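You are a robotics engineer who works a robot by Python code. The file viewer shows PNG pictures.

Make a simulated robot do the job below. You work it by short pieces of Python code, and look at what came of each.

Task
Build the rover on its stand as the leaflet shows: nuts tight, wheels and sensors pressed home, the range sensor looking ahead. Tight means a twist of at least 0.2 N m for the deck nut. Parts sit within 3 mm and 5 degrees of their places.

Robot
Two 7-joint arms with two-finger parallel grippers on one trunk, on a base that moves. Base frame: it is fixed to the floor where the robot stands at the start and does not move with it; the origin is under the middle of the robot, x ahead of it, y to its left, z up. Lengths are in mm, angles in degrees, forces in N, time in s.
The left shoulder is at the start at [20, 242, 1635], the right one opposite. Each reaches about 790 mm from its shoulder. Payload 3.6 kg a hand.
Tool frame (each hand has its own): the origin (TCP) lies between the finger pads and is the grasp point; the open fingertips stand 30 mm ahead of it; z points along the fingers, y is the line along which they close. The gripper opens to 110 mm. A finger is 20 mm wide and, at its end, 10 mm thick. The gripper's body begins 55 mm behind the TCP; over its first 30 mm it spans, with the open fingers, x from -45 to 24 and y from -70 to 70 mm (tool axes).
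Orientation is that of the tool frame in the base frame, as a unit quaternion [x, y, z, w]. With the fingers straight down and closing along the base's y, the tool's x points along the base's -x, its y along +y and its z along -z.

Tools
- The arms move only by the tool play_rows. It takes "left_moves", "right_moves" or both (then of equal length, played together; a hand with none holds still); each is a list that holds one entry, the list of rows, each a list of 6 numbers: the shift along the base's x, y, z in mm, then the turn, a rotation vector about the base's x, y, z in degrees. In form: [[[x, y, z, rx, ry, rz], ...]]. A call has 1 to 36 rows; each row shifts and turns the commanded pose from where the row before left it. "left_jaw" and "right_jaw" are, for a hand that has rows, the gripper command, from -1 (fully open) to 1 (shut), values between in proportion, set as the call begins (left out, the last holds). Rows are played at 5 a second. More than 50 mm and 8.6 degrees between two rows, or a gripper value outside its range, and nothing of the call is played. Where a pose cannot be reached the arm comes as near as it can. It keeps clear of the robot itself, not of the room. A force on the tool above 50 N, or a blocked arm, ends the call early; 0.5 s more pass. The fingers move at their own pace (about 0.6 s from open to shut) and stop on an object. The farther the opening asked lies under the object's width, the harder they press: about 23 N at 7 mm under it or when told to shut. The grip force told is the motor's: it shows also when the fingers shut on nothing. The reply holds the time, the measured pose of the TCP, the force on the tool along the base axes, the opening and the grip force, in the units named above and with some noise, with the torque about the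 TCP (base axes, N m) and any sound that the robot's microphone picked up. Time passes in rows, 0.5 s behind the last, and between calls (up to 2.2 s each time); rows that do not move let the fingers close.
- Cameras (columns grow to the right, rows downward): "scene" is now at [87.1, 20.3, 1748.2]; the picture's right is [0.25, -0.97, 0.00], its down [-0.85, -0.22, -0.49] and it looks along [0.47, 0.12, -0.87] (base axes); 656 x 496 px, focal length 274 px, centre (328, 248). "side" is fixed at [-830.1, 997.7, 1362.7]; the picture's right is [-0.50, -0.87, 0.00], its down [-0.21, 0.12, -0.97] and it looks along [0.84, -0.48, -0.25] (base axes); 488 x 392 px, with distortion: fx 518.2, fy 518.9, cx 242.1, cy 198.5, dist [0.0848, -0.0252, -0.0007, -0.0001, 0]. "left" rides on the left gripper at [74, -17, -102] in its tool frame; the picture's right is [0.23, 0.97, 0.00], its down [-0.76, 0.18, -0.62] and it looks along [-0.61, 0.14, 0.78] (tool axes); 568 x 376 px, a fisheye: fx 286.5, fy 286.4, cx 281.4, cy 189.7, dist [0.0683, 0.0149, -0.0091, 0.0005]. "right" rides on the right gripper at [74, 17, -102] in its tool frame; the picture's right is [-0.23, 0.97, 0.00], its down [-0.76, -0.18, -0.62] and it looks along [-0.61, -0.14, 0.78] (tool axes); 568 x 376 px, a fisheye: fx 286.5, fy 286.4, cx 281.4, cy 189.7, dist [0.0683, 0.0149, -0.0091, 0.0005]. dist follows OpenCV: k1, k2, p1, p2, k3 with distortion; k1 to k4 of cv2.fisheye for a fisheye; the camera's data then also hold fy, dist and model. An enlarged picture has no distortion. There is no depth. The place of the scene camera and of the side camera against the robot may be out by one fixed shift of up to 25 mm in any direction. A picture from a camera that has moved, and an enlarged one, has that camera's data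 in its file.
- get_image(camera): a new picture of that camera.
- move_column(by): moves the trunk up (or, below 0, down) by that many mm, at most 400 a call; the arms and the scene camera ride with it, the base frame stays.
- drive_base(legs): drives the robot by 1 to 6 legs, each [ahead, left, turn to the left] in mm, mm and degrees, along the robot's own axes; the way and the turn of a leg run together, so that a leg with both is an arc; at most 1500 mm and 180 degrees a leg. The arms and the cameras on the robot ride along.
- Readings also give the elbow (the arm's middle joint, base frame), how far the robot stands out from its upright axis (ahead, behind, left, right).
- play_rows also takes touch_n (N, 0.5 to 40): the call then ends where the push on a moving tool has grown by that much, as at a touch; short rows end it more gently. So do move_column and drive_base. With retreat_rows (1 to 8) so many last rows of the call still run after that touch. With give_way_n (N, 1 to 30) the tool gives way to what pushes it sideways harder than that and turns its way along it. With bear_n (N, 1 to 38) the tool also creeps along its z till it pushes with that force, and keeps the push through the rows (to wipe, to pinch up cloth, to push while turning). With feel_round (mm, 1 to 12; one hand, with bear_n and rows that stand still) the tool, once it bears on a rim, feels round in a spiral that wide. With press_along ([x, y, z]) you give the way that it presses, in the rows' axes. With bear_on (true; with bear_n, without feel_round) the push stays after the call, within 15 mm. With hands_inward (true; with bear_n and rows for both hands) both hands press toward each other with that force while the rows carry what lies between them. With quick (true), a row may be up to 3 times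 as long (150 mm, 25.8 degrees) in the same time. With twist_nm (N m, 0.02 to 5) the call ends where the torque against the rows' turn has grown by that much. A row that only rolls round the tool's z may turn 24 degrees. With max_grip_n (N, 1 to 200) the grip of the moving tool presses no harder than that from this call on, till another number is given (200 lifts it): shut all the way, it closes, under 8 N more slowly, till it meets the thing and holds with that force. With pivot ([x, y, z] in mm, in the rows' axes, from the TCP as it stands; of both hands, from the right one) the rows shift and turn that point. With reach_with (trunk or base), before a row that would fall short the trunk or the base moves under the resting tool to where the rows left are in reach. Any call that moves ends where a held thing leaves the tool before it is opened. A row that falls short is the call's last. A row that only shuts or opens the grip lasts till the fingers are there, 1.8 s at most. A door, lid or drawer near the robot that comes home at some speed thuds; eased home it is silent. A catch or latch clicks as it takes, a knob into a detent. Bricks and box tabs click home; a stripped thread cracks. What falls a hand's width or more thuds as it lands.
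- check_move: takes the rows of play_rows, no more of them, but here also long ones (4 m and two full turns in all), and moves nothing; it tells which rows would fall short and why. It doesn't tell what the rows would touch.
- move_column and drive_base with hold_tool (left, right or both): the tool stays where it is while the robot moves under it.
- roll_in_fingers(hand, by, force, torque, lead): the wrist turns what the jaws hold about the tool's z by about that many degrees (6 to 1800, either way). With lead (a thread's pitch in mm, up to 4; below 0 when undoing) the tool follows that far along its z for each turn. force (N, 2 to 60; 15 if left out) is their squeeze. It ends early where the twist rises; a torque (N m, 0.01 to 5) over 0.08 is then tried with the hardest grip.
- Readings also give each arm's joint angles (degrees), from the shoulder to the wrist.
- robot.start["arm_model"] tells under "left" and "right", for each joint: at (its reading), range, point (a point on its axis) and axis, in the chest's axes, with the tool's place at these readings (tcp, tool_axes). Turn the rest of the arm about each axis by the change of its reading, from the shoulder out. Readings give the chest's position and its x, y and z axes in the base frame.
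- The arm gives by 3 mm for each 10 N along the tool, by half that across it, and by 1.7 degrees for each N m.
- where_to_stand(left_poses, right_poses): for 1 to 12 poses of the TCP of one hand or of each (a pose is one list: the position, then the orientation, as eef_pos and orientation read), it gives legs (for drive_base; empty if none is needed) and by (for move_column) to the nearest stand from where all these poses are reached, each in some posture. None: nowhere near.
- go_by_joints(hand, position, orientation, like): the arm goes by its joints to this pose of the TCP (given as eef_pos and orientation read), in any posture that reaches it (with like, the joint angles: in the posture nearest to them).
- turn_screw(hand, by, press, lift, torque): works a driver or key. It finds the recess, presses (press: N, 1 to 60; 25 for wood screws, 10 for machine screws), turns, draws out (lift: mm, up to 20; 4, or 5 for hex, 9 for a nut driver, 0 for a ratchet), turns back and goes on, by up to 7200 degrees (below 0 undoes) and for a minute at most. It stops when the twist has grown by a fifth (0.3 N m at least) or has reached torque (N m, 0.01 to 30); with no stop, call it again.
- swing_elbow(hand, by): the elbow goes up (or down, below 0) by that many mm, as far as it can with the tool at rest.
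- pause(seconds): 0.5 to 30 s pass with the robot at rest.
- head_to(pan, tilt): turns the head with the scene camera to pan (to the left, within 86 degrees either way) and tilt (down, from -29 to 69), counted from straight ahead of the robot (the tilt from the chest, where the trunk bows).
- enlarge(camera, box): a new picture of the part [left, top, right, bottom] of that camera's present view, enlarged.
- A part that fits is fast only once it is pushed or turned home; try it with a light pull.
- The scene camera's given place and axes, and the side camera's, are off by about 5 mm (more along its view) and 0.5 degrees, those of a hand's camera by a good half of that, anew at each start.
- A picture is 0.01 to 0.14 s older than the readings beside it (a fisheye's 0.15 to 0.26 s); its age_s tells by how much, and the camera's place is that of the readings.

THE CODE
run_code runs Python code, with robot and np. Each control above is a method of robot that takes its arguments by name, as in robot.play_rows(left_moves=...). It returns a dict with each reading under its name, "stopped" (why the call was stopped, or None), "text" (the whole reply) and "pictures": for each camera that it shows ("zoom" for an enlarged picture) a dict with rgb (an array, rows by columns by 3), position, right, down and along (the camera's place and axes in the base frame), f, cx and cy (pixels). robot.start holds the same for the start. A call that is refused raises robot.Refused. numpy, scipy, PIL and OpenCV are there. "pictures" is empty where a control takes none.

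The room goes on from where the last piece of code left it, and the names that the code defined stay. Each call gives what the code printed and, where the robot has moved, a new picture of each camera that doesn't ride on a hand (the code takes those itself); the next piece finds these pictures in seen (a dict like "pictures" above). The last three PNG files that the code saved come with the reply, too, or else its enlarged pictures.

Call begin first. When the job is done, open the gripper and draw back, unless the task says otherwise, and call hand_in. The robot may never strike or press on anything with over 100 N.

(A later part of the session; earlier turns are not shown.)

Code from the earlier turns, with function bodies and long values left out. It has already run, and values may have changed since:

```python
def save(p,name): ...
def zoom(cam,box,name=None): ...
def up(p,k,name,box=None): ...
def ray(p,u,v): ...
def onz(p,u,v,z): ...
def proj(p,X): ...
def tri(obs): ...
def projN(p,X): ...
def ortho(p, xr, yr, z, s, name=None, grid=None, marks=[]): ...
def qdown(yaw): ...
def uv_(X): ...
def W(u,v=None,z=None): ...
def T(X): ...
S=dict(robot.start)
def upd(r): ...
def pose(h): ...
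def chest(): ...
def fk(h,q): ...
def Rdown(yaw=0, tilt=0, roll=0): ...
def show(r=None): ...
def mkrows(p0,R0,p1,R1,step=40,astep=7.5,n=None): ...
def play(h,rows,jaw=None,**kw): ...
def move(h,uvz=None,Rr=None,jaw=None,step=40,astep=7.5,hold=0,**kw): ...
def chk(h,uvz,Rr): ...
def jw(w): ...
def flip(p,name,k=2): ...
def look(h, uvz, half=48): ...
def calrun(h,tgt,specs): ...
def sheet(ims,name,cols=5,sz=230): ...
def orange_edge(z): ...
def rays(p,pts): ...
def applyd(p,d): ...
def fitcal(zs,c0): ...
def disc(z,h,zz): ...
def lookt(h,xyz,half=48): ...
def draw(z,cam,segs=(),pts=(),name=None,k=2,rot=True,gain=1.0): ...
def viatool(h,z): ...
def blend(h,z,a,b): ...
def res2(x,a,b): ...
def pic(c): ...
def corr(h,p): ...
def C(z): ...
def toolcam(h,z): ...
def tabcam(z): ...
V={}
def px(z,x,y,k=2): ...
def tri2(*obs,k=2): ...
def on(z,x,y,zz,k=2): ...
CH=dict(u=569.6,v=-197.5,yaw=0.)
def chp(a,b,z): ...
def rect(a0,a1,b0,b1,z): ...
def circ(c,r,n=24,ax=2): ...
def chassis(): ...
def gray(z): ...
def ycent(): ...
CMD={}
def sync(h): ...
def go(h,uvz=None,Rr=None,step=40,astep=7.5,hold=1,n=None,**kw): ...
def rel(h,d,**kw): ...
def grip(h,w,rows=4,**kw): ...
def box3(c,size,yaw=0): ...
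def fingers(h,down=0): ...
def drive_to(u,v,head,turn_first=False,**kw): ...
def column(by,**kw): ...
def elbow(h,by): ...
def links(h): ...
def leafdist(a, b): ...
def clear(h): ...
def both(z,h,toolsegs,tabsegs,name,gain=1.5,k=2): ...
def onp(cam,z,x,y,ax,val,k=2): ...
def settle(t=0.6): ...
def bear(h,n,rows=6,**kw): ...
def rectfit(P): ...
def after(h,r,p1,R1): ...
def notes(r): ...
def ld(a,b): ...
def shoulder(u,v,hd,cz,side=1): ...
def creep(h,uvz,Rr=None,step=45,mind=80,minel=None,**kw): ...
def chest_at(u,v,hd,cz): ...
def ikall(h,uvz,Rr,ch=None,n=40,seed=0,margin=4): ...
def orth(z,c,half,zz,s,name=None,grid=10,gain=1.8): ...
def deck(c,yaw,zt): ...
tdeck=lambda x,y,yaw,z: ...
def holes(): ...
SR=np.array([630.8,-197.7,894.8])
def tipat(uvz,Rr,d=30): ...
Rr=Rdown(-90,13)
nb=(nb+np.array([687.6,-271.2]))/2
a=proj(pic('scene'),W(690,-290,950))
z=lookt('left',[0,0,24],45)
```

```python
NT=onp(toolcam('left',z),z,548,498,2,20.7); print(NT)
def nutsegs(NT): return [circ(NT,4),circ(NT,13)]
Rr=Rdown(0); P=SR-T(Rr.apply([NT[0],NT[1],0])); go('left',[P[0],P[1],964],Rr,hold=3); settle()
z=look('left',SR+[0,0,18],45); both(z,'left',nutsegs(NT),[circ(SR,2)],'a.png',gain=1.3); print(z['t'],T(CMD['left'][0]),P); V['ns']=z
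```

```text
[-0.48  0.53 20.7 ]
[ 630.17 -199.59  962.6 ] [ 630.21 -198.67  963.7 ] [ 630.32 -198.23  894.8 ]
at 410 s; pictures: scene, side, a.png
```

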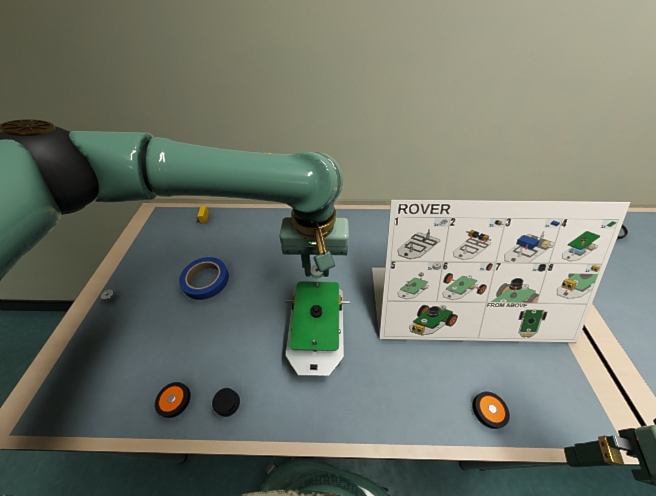

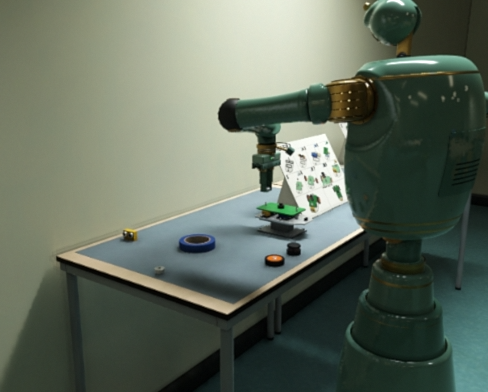

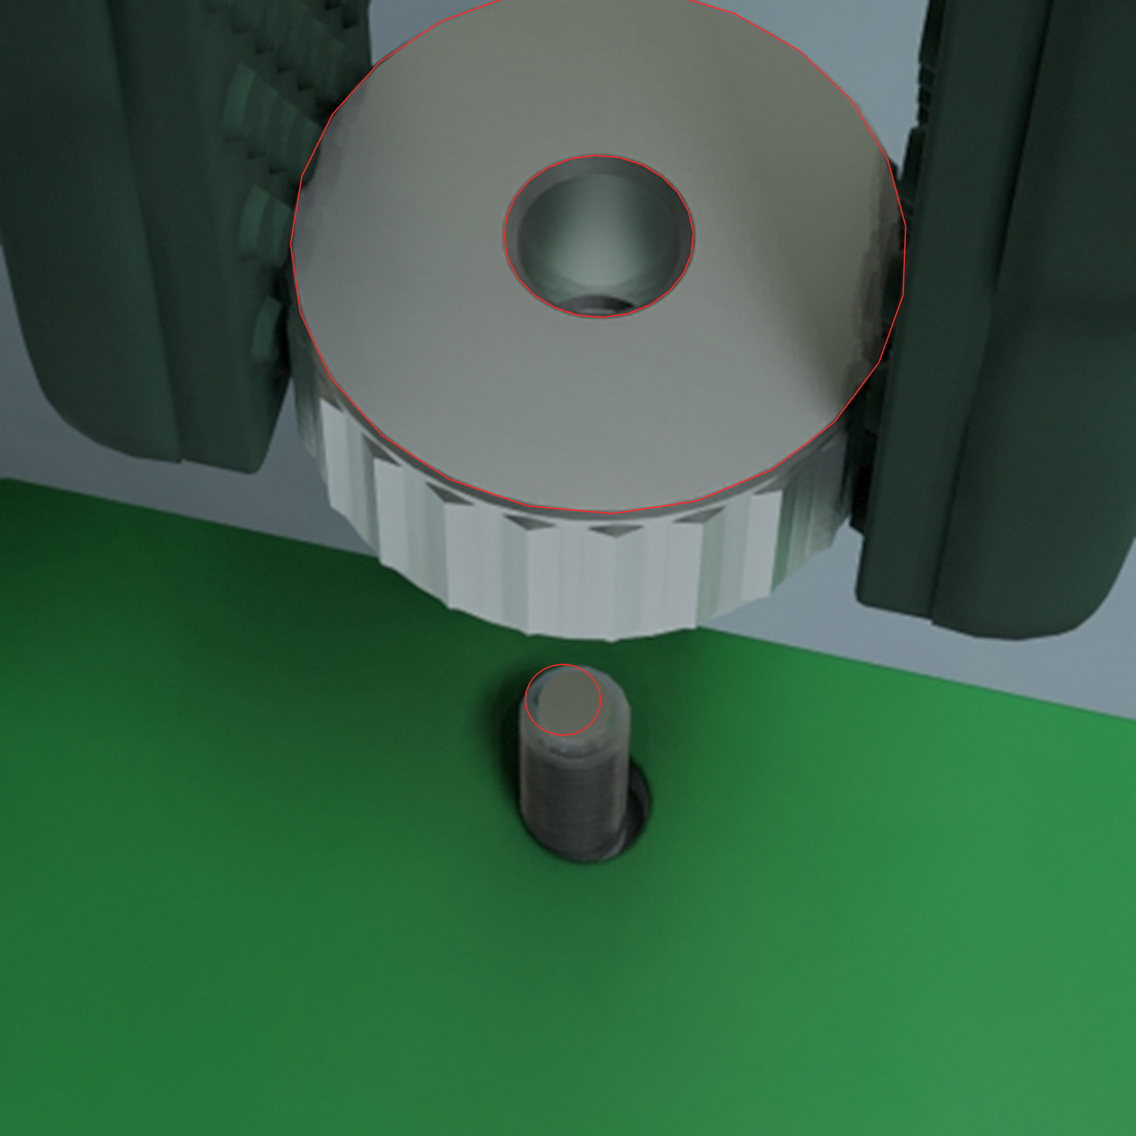

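```python
P=np.array([630.3,-198.6]); go('left',[*P,933],step=10,hold=2); settle(); print(T(pose('left')[0]))
r=go('left',[*P,920],n=13,touch_n=3); settle(); print(T(pose('left')[0]),T(S['left_contact_force']))
bear('left',5,8,give_way_n=2)
z=look('left',SR+[0,0,5],45); both(z,'left',nutsegs(NT),[circ(SR,2),circ(SR-[0,0,13.5],3)],'a.png',gain=1.3); print(z['t'],S['left_joint angles'])
```

```text
[ 629.7  -199.25  933.9 ]
STOPPED: stopped in row 8 (left hand): the force on the tool changed by as much as was asked; the commanded pose now lies on the row's line, as far along as the tool got
[ 629.13 -198.56  927.8 ] [0.13 0.05 0.3 ]
bear [ 629.27 -198.73  927.8 ] F [-0.64  1.27  4.  ] M [0.05 0.07 0.01] w 24.4
[ 629.36 -198.92  927.98] [82.2, 30.7, -99.2, 95.0, 103.9, -90.1, 107.3]
at 417 s; pictures: scene, side, a.png
```

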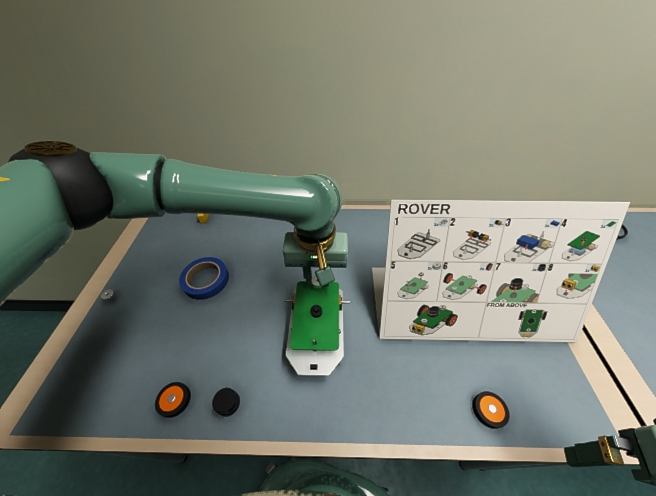

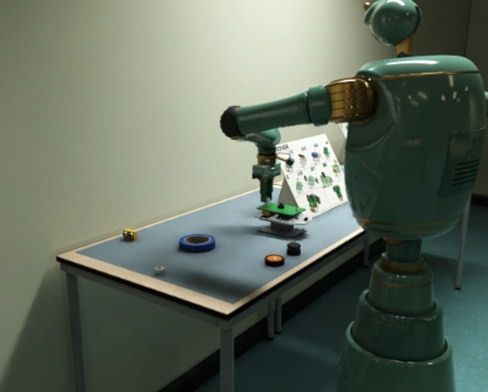

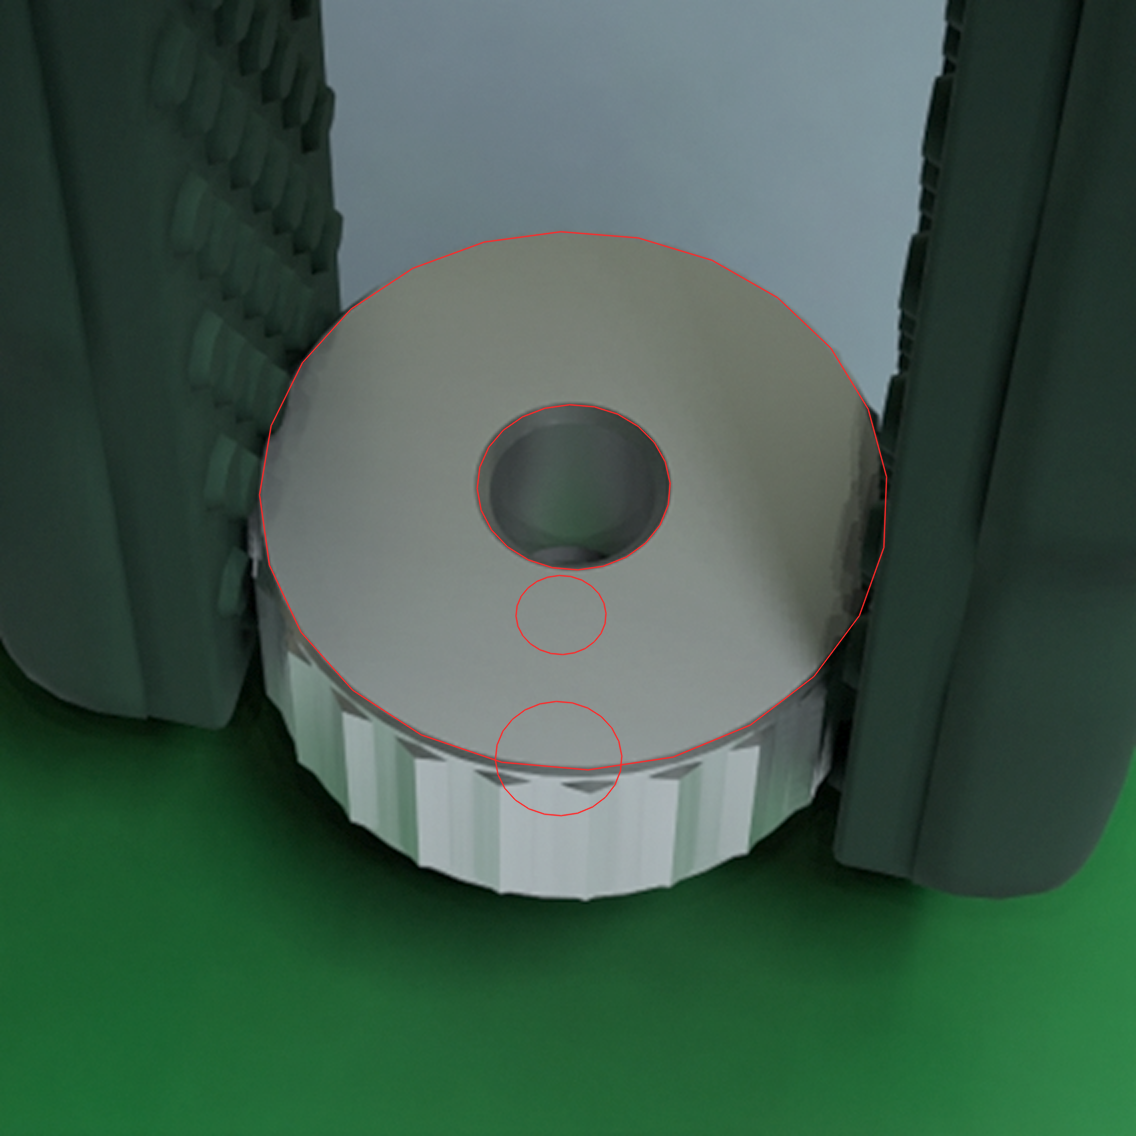

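```python
r=bear('left',8,6,feel_round=3); print(S['t'])
z=look('left',SR+[0,0,5],45); both(z,'left',nutsegs(NT),[circ(SR,2),circ(SR-[0,0,13.5],3)],'a.png',gain=1.3); print(z['t'],S['left_joint angles'])
```

```text
STOPPED: stopped in row 6 (left hand): it sank and bears again, or is held from two sides; the commanded pose is now the measured one
  > the left tool went since the first touch: [2.1, 3.3, -9.3]
bear [ 633.62 -196.83  919.2 ] F [-1.32  1.46  1.5 ] M [ 0.05 -0.01  0.  ] w 24.4
422.9
[ 633.73 -196.98  919.18] [81.0, 30.8, -99.0, 93.7, 102.8, -89.0, 105.6]
at 423 s; pictures: scene, side, a.png
```

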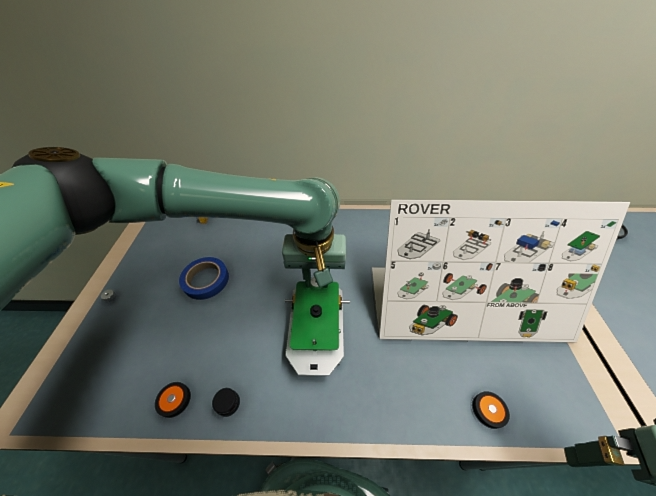

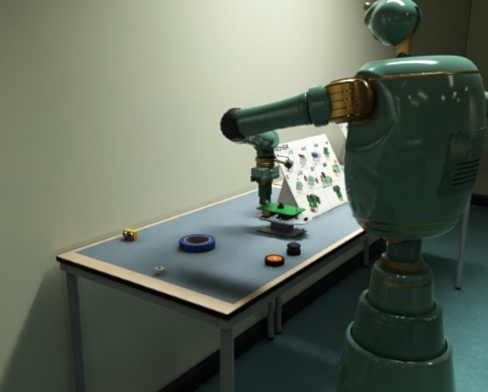

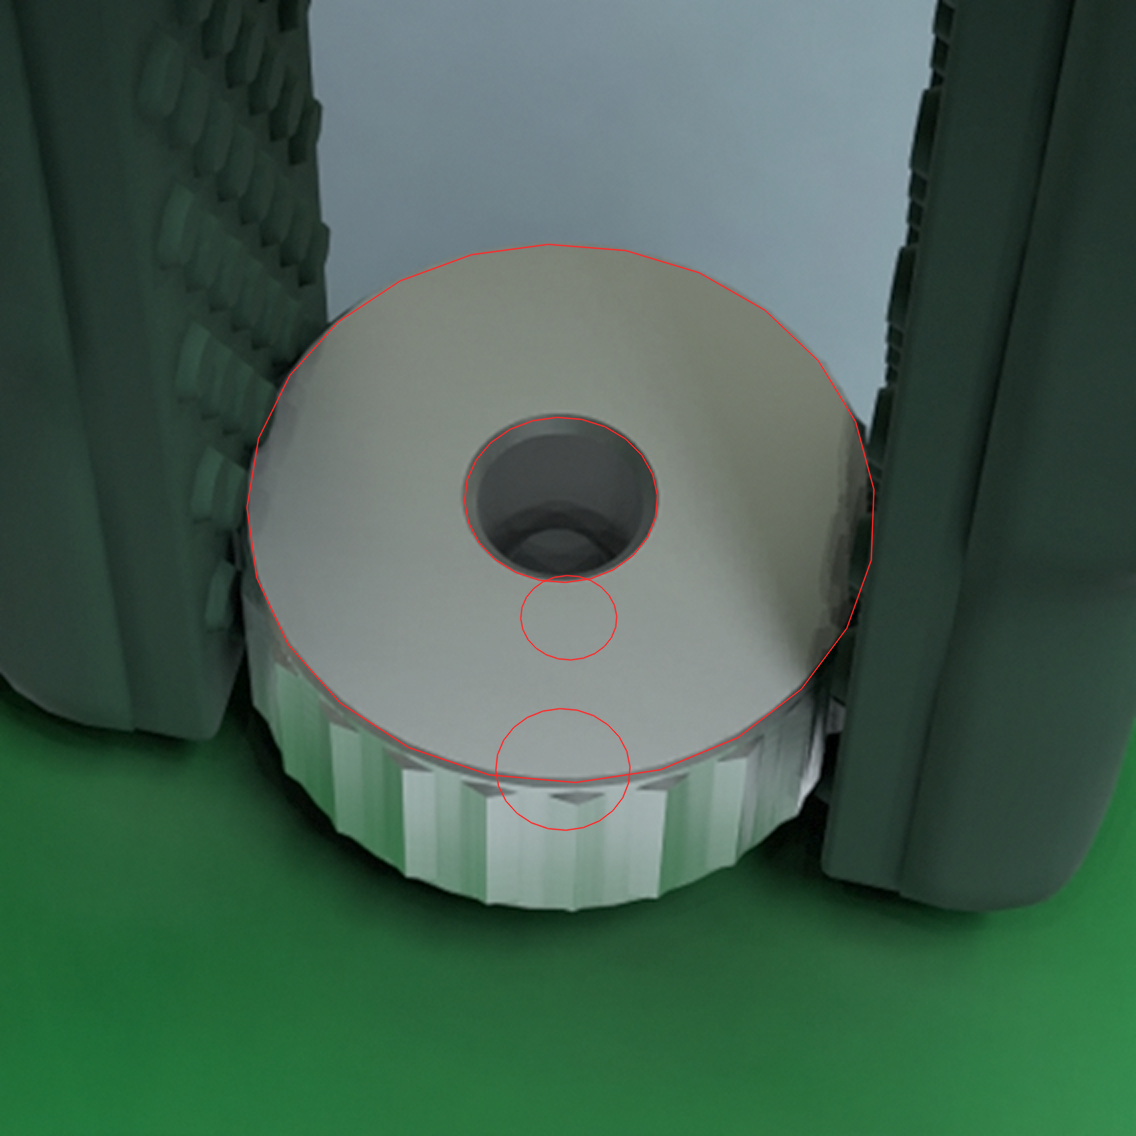

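```python
settle(1); print(T(pose('left')[0]),T(S['left_contact_force']))
z=look('left',[585,-198,880],110); draw(z,tabcam(z),chassis()+deck([569,-198.2],-90,881.7)+[circ([569,-198.2,901.7],5.5)],name='a.png',gain=1.3)
zs=look('scene',[569,-198,875],45); save(zs,'b.png'); zoom('side',[250,190,320,245],'c.png');
```

```text
[ 633.62 -196.83  919.2 ] [-2.06  0.04  0.3 ]
at 424 s; pictures: scene, side, a.png, b.png, c.png
```

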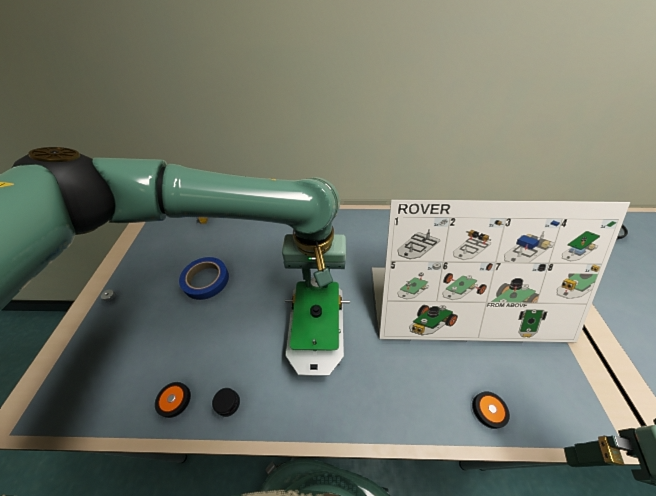

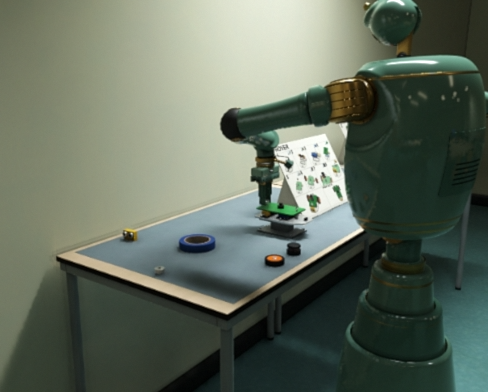

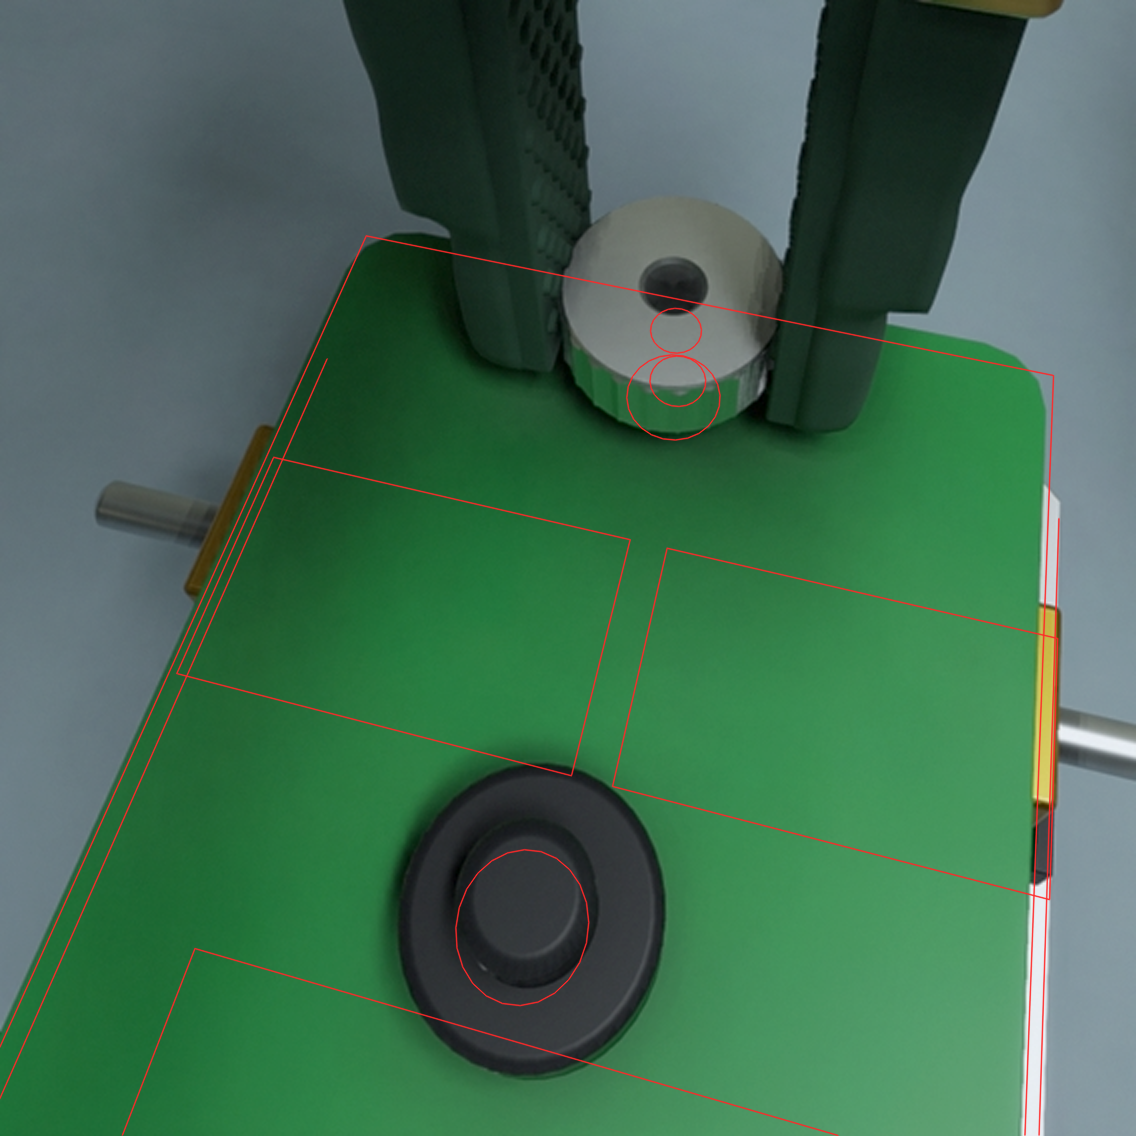

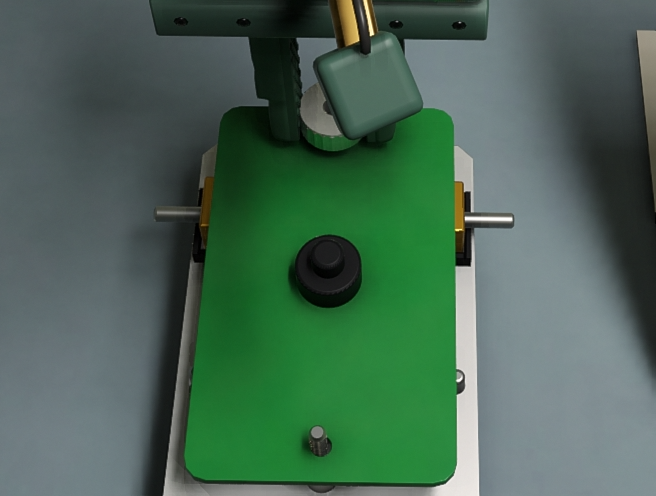

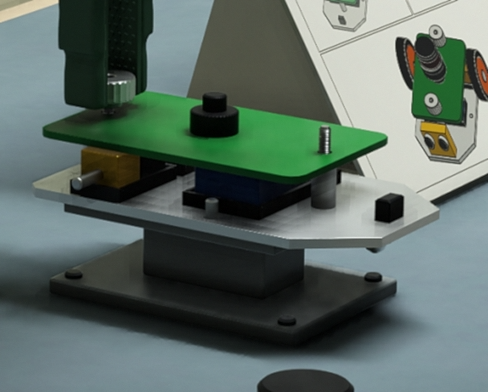

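```python
sync('left')
r=play('left',[[0]*6]*3+[[0,0,0,0,0,-8]]*30+[[0]*6]*2,bear_n=4,give_way_n=3,twist_nm=0.25); notes(r); sync('left'); show(); print(S['left_wrist_torque'],S['left_joint angles'])
z=lookt('left',[0,0,24],45); both(z,'left',nutsegs(NT),[],'a.png',gain=1.3); zoom('side',[250,190,320,245],'c.png');
```

```text
left uvz [ 630.29 -197.43  917.6 ] z [ 0.  0. -1.] y [-0.86 -0.5  -0.  ] F [-1.96  4.7   3.5 ] w 24.4 g 18.5 elb [ 537.   77. 1145.]
right uvz [ 331.63 -612.54  947.3 ] z [-0.  0. -1.] y [0.24 0.97 0.  ] F [ 0.   0.  -0.6] w 109.9 g 0.1 elb [ 100. -770. 1208.]
base [ 150.61 -219.1 ] -13.7 chest z 1262.9 t 431.0
[-0.1, 0.03, 0.03] [69.2, 30.8, -83.0, 94.1, 99.6, -103.1, -130.9]
at 431 s; pictures: scene, side, a.png, c.png
```

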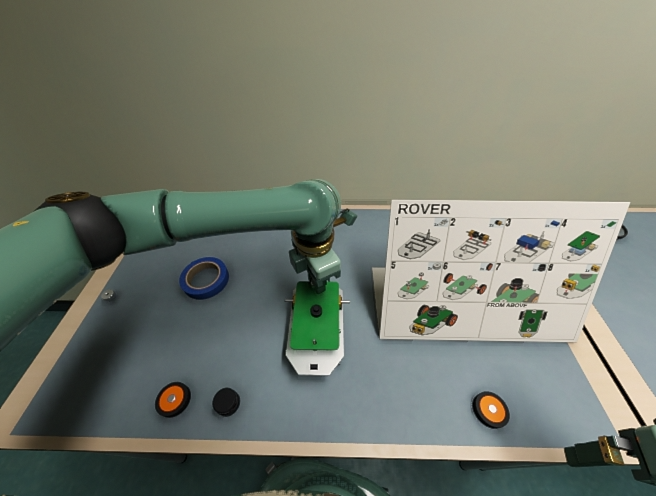

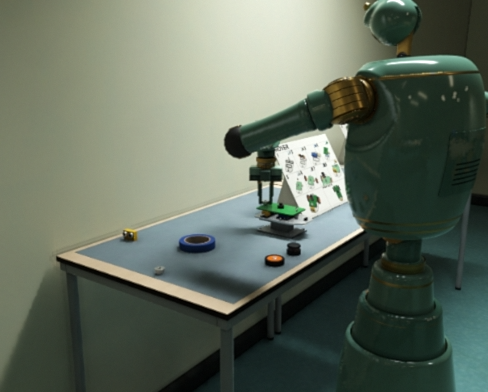

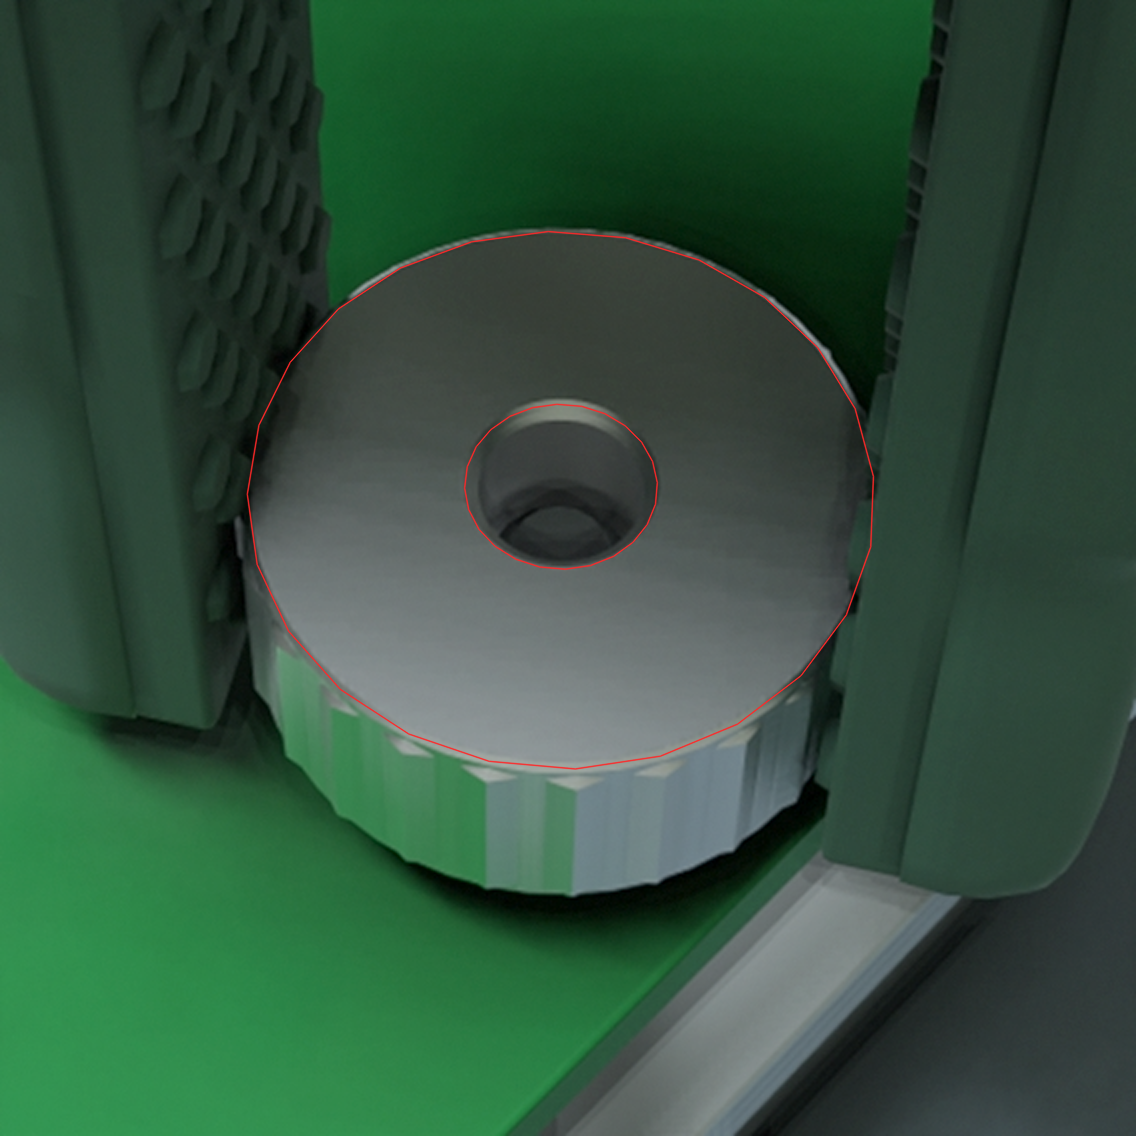

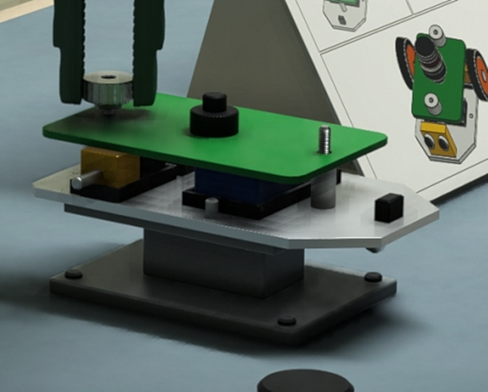

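```python
grip('left',36,max_grip_n=200); play('left',[[0,0,0,0,0,15]]*12+[[0]*6]*2); settle(); sync('left'); show()
z=lookt('left',[0,0,24],45); both(z,'left',nutsegs([0,.5,20.7]),[],'a.png',gain=1.3); print(S['left_joint angles'])
```

```text
left width 35.2 grip 0.0 F [-0.47 -0.56 -0.6 ]
left uvz [ 629.02 -197.08  916.5 ] z [-0.  0. -1.] y [ 0.87  0.5  -0.  ] F [ 0.18 -0.08 -0.2 ] w 35.2 g 0.1 elb [ 552.   73. 1174.]
right uvz [ 332.   -612.93  947.  ] z [-0.  0. -1.] y [0.24 0.97 0.  ] F [-0.16 -0.37  0.4 ] w 109.9 g 0.1 elb [ 100. -770. 1208.]
base [ 150.7  -219.14] -13.7 chest z 1262.9 t 436.1
[76.9, 31.0, -93.8, 94.0, 101.6, -93.6, 46.9]
at 436 s; pictures: scene, side, a.png
```

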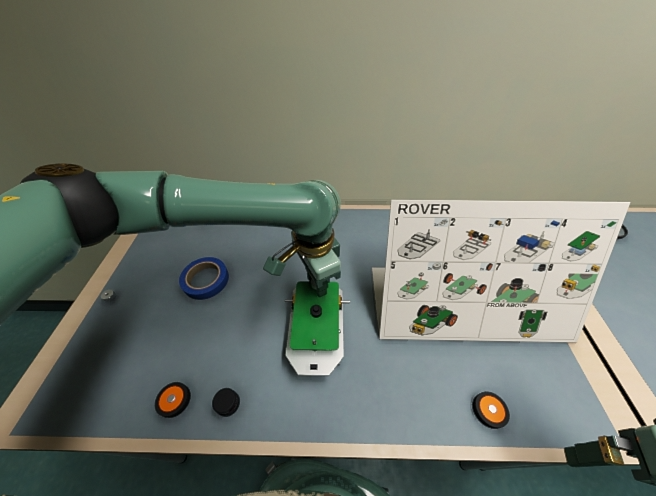

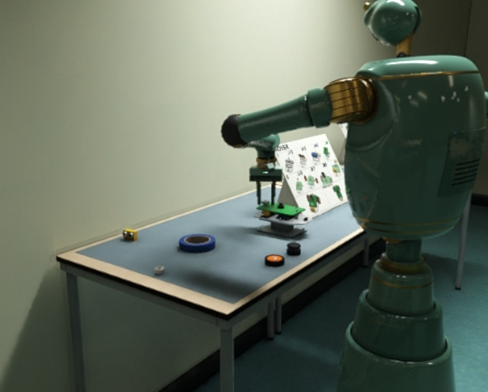

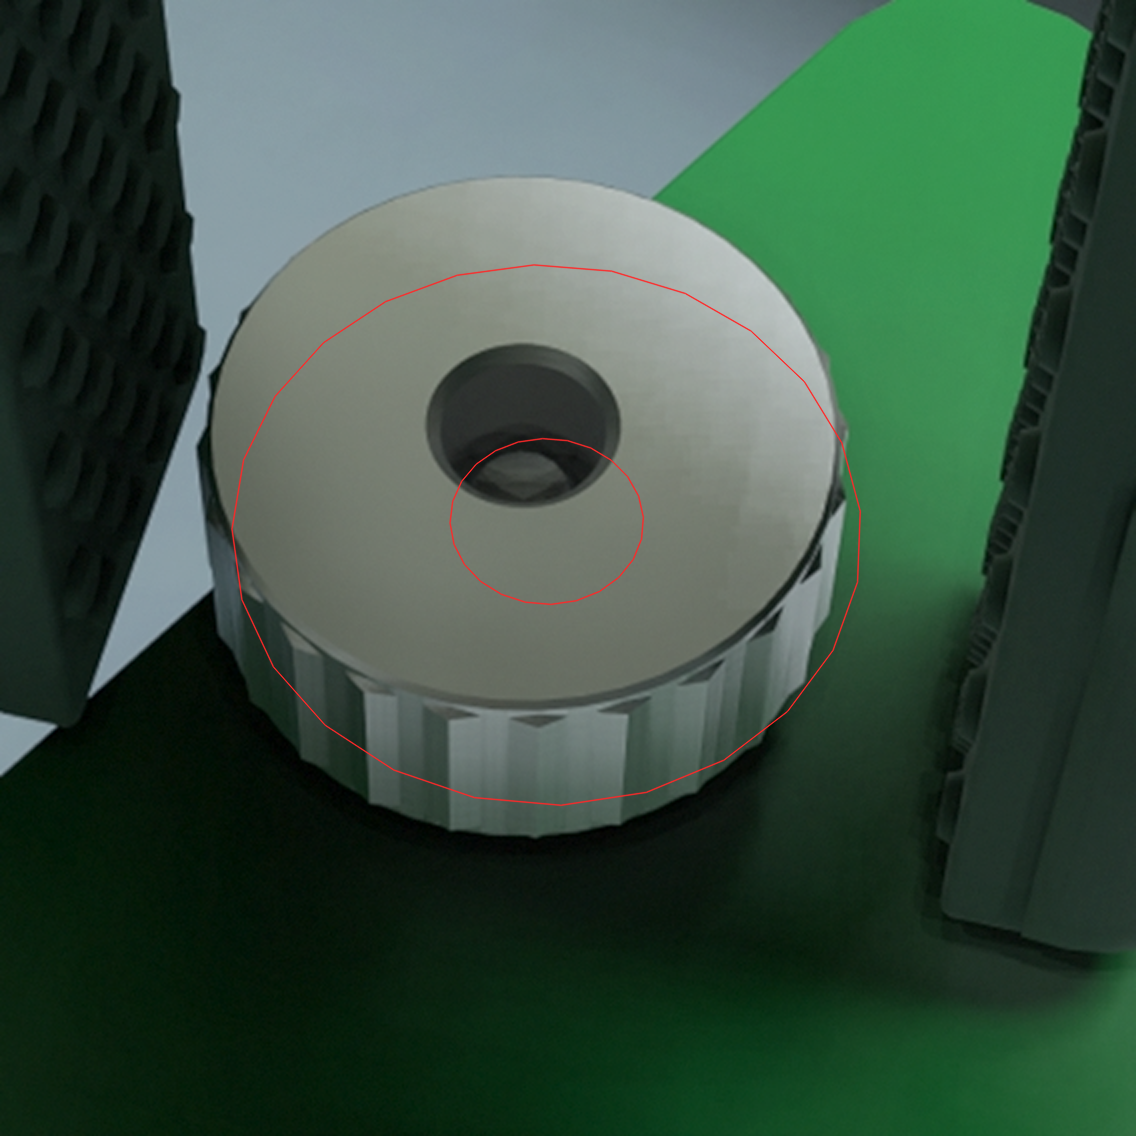

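```python
def nutfind(z,guess_px,rad=None):
    # fit the dark hole's outline near a clicked pixel: returns centre pixel (k=2, flipped)
    return guess_px
N=on(z,524,425,897.3); print('nut at',N,'tool',z['t'])
go('left',[N[0]-.43,N[1]-.25,918.3],Rdown(-60),hold=3); settle()
z=lookt('left',[0,0,24],45); both(z,'left',nutsegs([0,.5,20.7]),[circ(N,2)],'a.png',gain=1.3); print(z['t'],T(CMD['left'][0]))
```

```text
nut at [ 632.61 -198.52  897.3 ] tool [ 629.04 -196.67  916.62]
[ 633.46 -198.4   918.06] [ 632.59 -198.67  918.33]
at 438 s; pictures: scene, side, a.png
```

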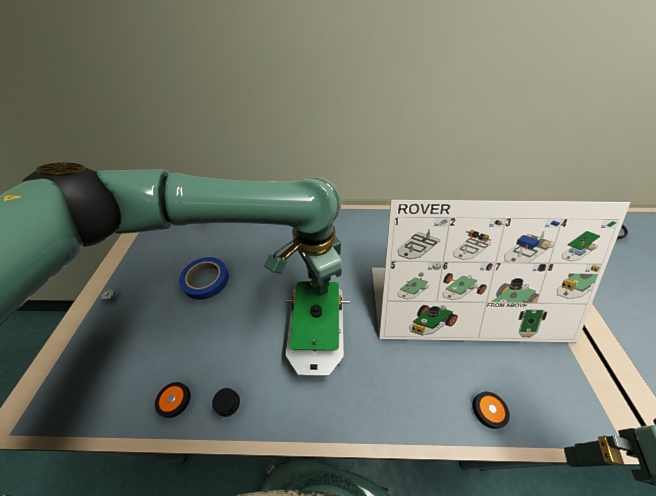

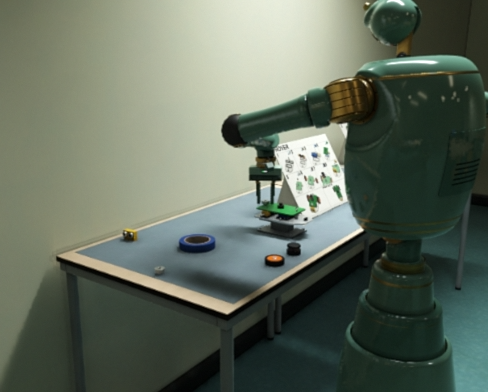

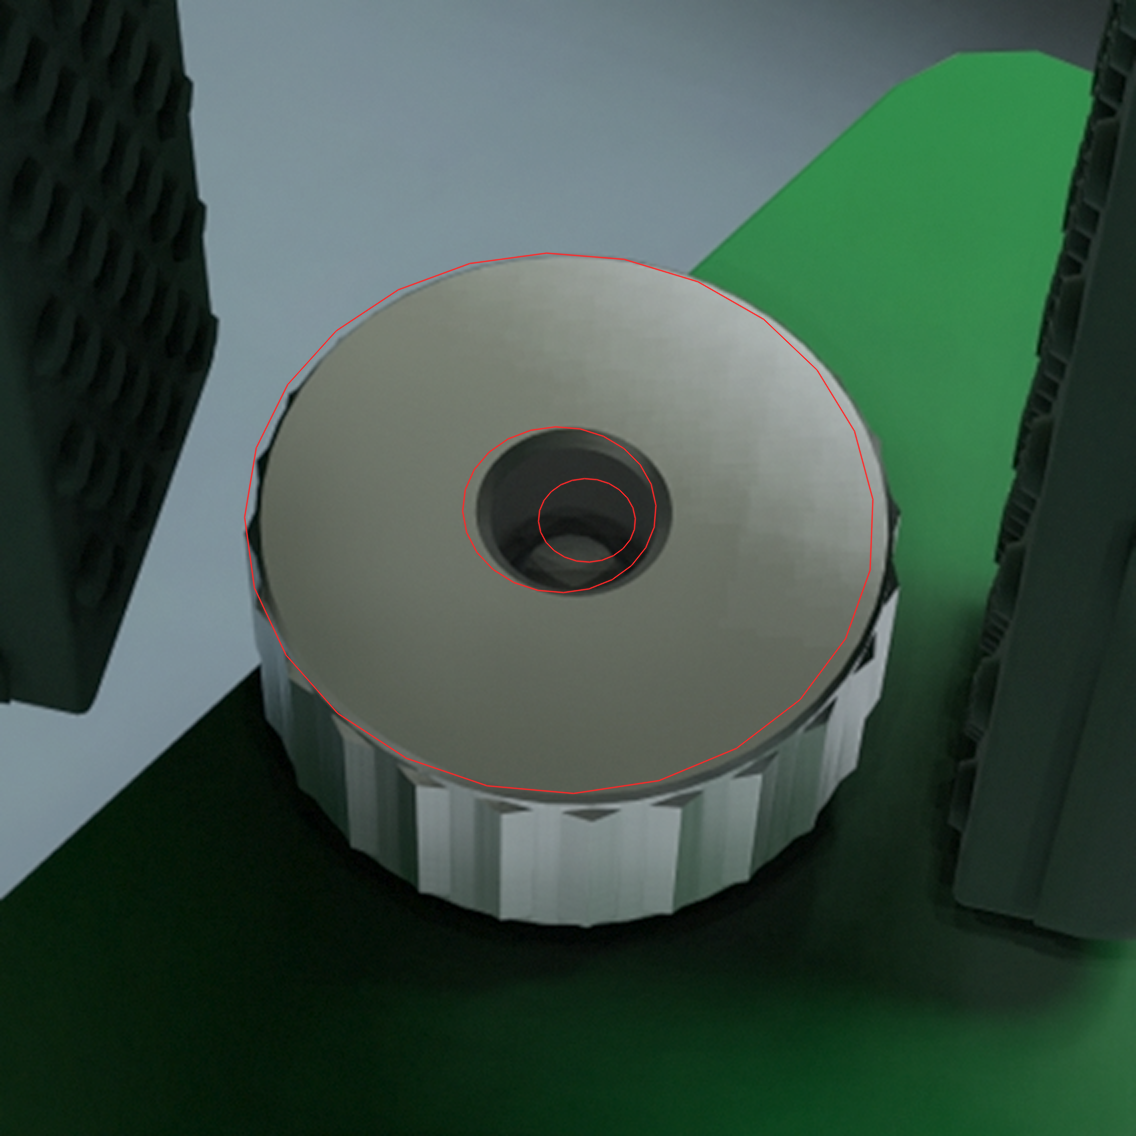

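```python
r=upd(robot.roll_in_fingers(hand='left',by=1800,force=15,torque=0.3,lead=1.0)); print(r['text']); sync('left'); settle(); show()
z=lookt('left',[0,0,24],45); both(z,'left',nutsegs([0,.5,20.7]),[],'a.png',gain=1.3); zoom('side',[250,190,320,245],'c.png');
```

```text
t: 512.3
left_eef_pos: [658.0, 75.9, 913.6]
left_orientation: [0.997, -0.074, -0.009, 0.002]
left_contact_force: [0.8, -0.1, 0.7]
left_mean force: [0.14, 0.29, 0.3]
left_wrist_torque: [-0.01, 0.0, 0.01]
left_grip_width: 39.2
left_grasp_force: 0.0
left_joint angles: [68.2, 29.9, -81.9, 92.1, 100.3, -103.8, -104.7]
left_elbow: [462.2, 283.8, 1135.7]
right_eef_pos: [552.6, -424.9, 947.0]
right_orientation: [-0.09, 0.996, 0.0, -0.001]
right_contact_force: [-0.1, -0.5, -0.5]
right_mean force: [0.09, -0.03, 0.1]
right_wrist_torque: [0.01, -0.02, 0.02]
right_grip_width: 109.9
right_grasp_force: 0.1
right_joint angles: [12.1, 82.1, -34.1, 137.8, 92.7, -94.0, 81.4]
right_elbow: [404.0, -662.6, 1208.3]
trunk travel left (down, up): [-378.0, 385.0]
robot x, y, heading: [226.8, -138.9, 10.3]
stands out: [566.0, 311.0, 440.0, 619.0]
chest position: [256.0, -133.6, 1262.9]
chest axes: [[0.9804, 0.1764, -0.0871], [-0.1771, 0.9842, 0.0001], [0.0858, 0.0153, 0.9962]]
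head pan, tilt: [14.9, 49.9]
fingers rolled: 1206.0
strokes: 9
stopped: it turns too hard, or the strokes slip, at about 0.25 N m
left uvz [ 630.88 -199.55  913.9 ] z [-0.02  0.   -1.  ] y [-0.54 -0.84  0.01] F [ 0.1  -0.26  0.6 ] w 39.2 g 0.0 elb [ 536.   70. 1139.]
right uvz [ 332.   -612.93  947.  ] z [-0.  0. -1.] y [0.24 0.97 0.  ] F [ 0.   0.  -0.4] w 109.9 g 0.1 elb [ 100. -770. 1208.]
base [ 150.7  -219.14] -13.7 chest z 1262.9 t 512.9
at 513 s; pictures: scene, side, a.png, c.png
```

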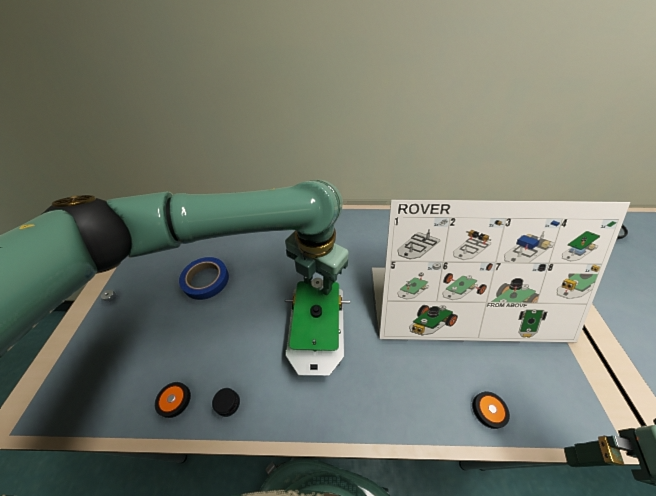

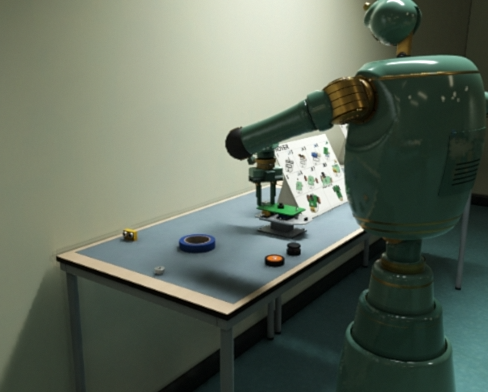

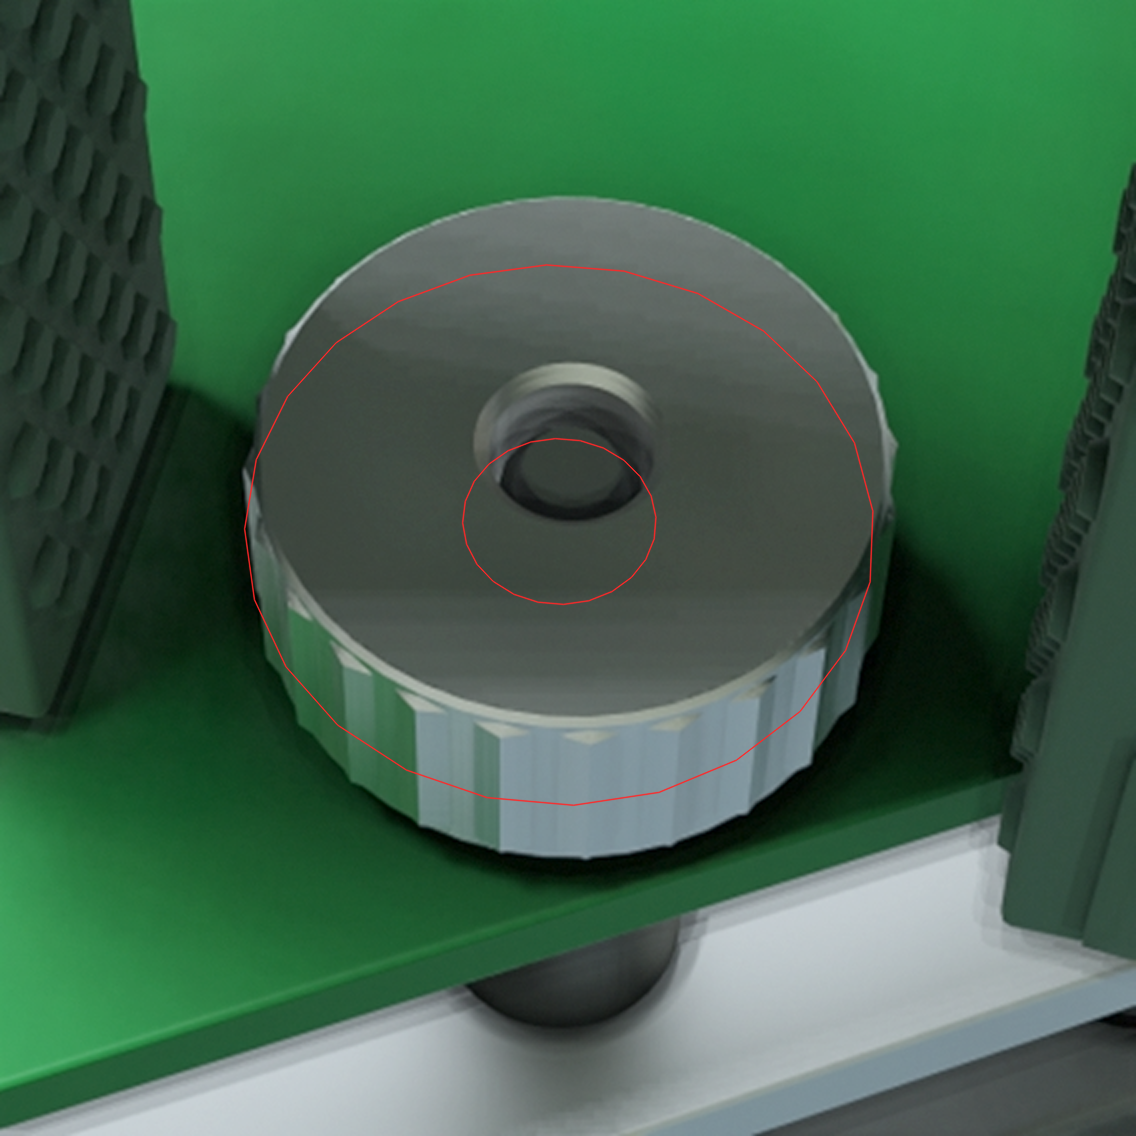

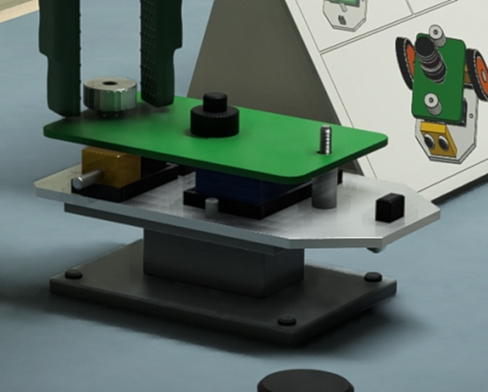

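```python
rel('left',[0,0,15],step=6); go('left',[632,-190,965],Rdown(-150)); go('left',[620,-60,965],Rdown(-90),jaw=-1); 
print(chk('left',[610,-60,872],Rdown(-90,48)))
go('left',[610,-60,920],Rdown(-90,48)); clear('left'); go('left',[610,-60,872],step=15,hold=2); settle(); clear('left')
z=look('left',[631,-198,886],28); V['ln1']=z; draw(z,tabcam(z),name='a.png',gain=1.3); print(tabcam(z)['position'])
z=look('left',[590,-198,876],100); V['ln2']=z; draw(z,tabcam(z),name='b.png',gain=1.3);
```

```text
every row is in reach
left shoulder [ 257.    5. 1264.] elbow [ 417.  259. 1173.] wrist [ 609.   81. 1047.] leaf dist upper/fore/hand 589 419 272 [47.4, 70.4, -73.1, 103.0, 131.1, -44.9, -63.2]
left shoulder [ 257.    5. 1264.] elbow [ 421.  245. 1146.] wrist [ 610.   81. 1001.] leaf dist upper/fore/hand 586 416 273 [42.4, 65.4, -72.1, 95.6, 132.6, -43.7, -70.7]
[595.85  67.66 885.5 ]
at 522 s; pictures: scene, side, a.png, b.png
```

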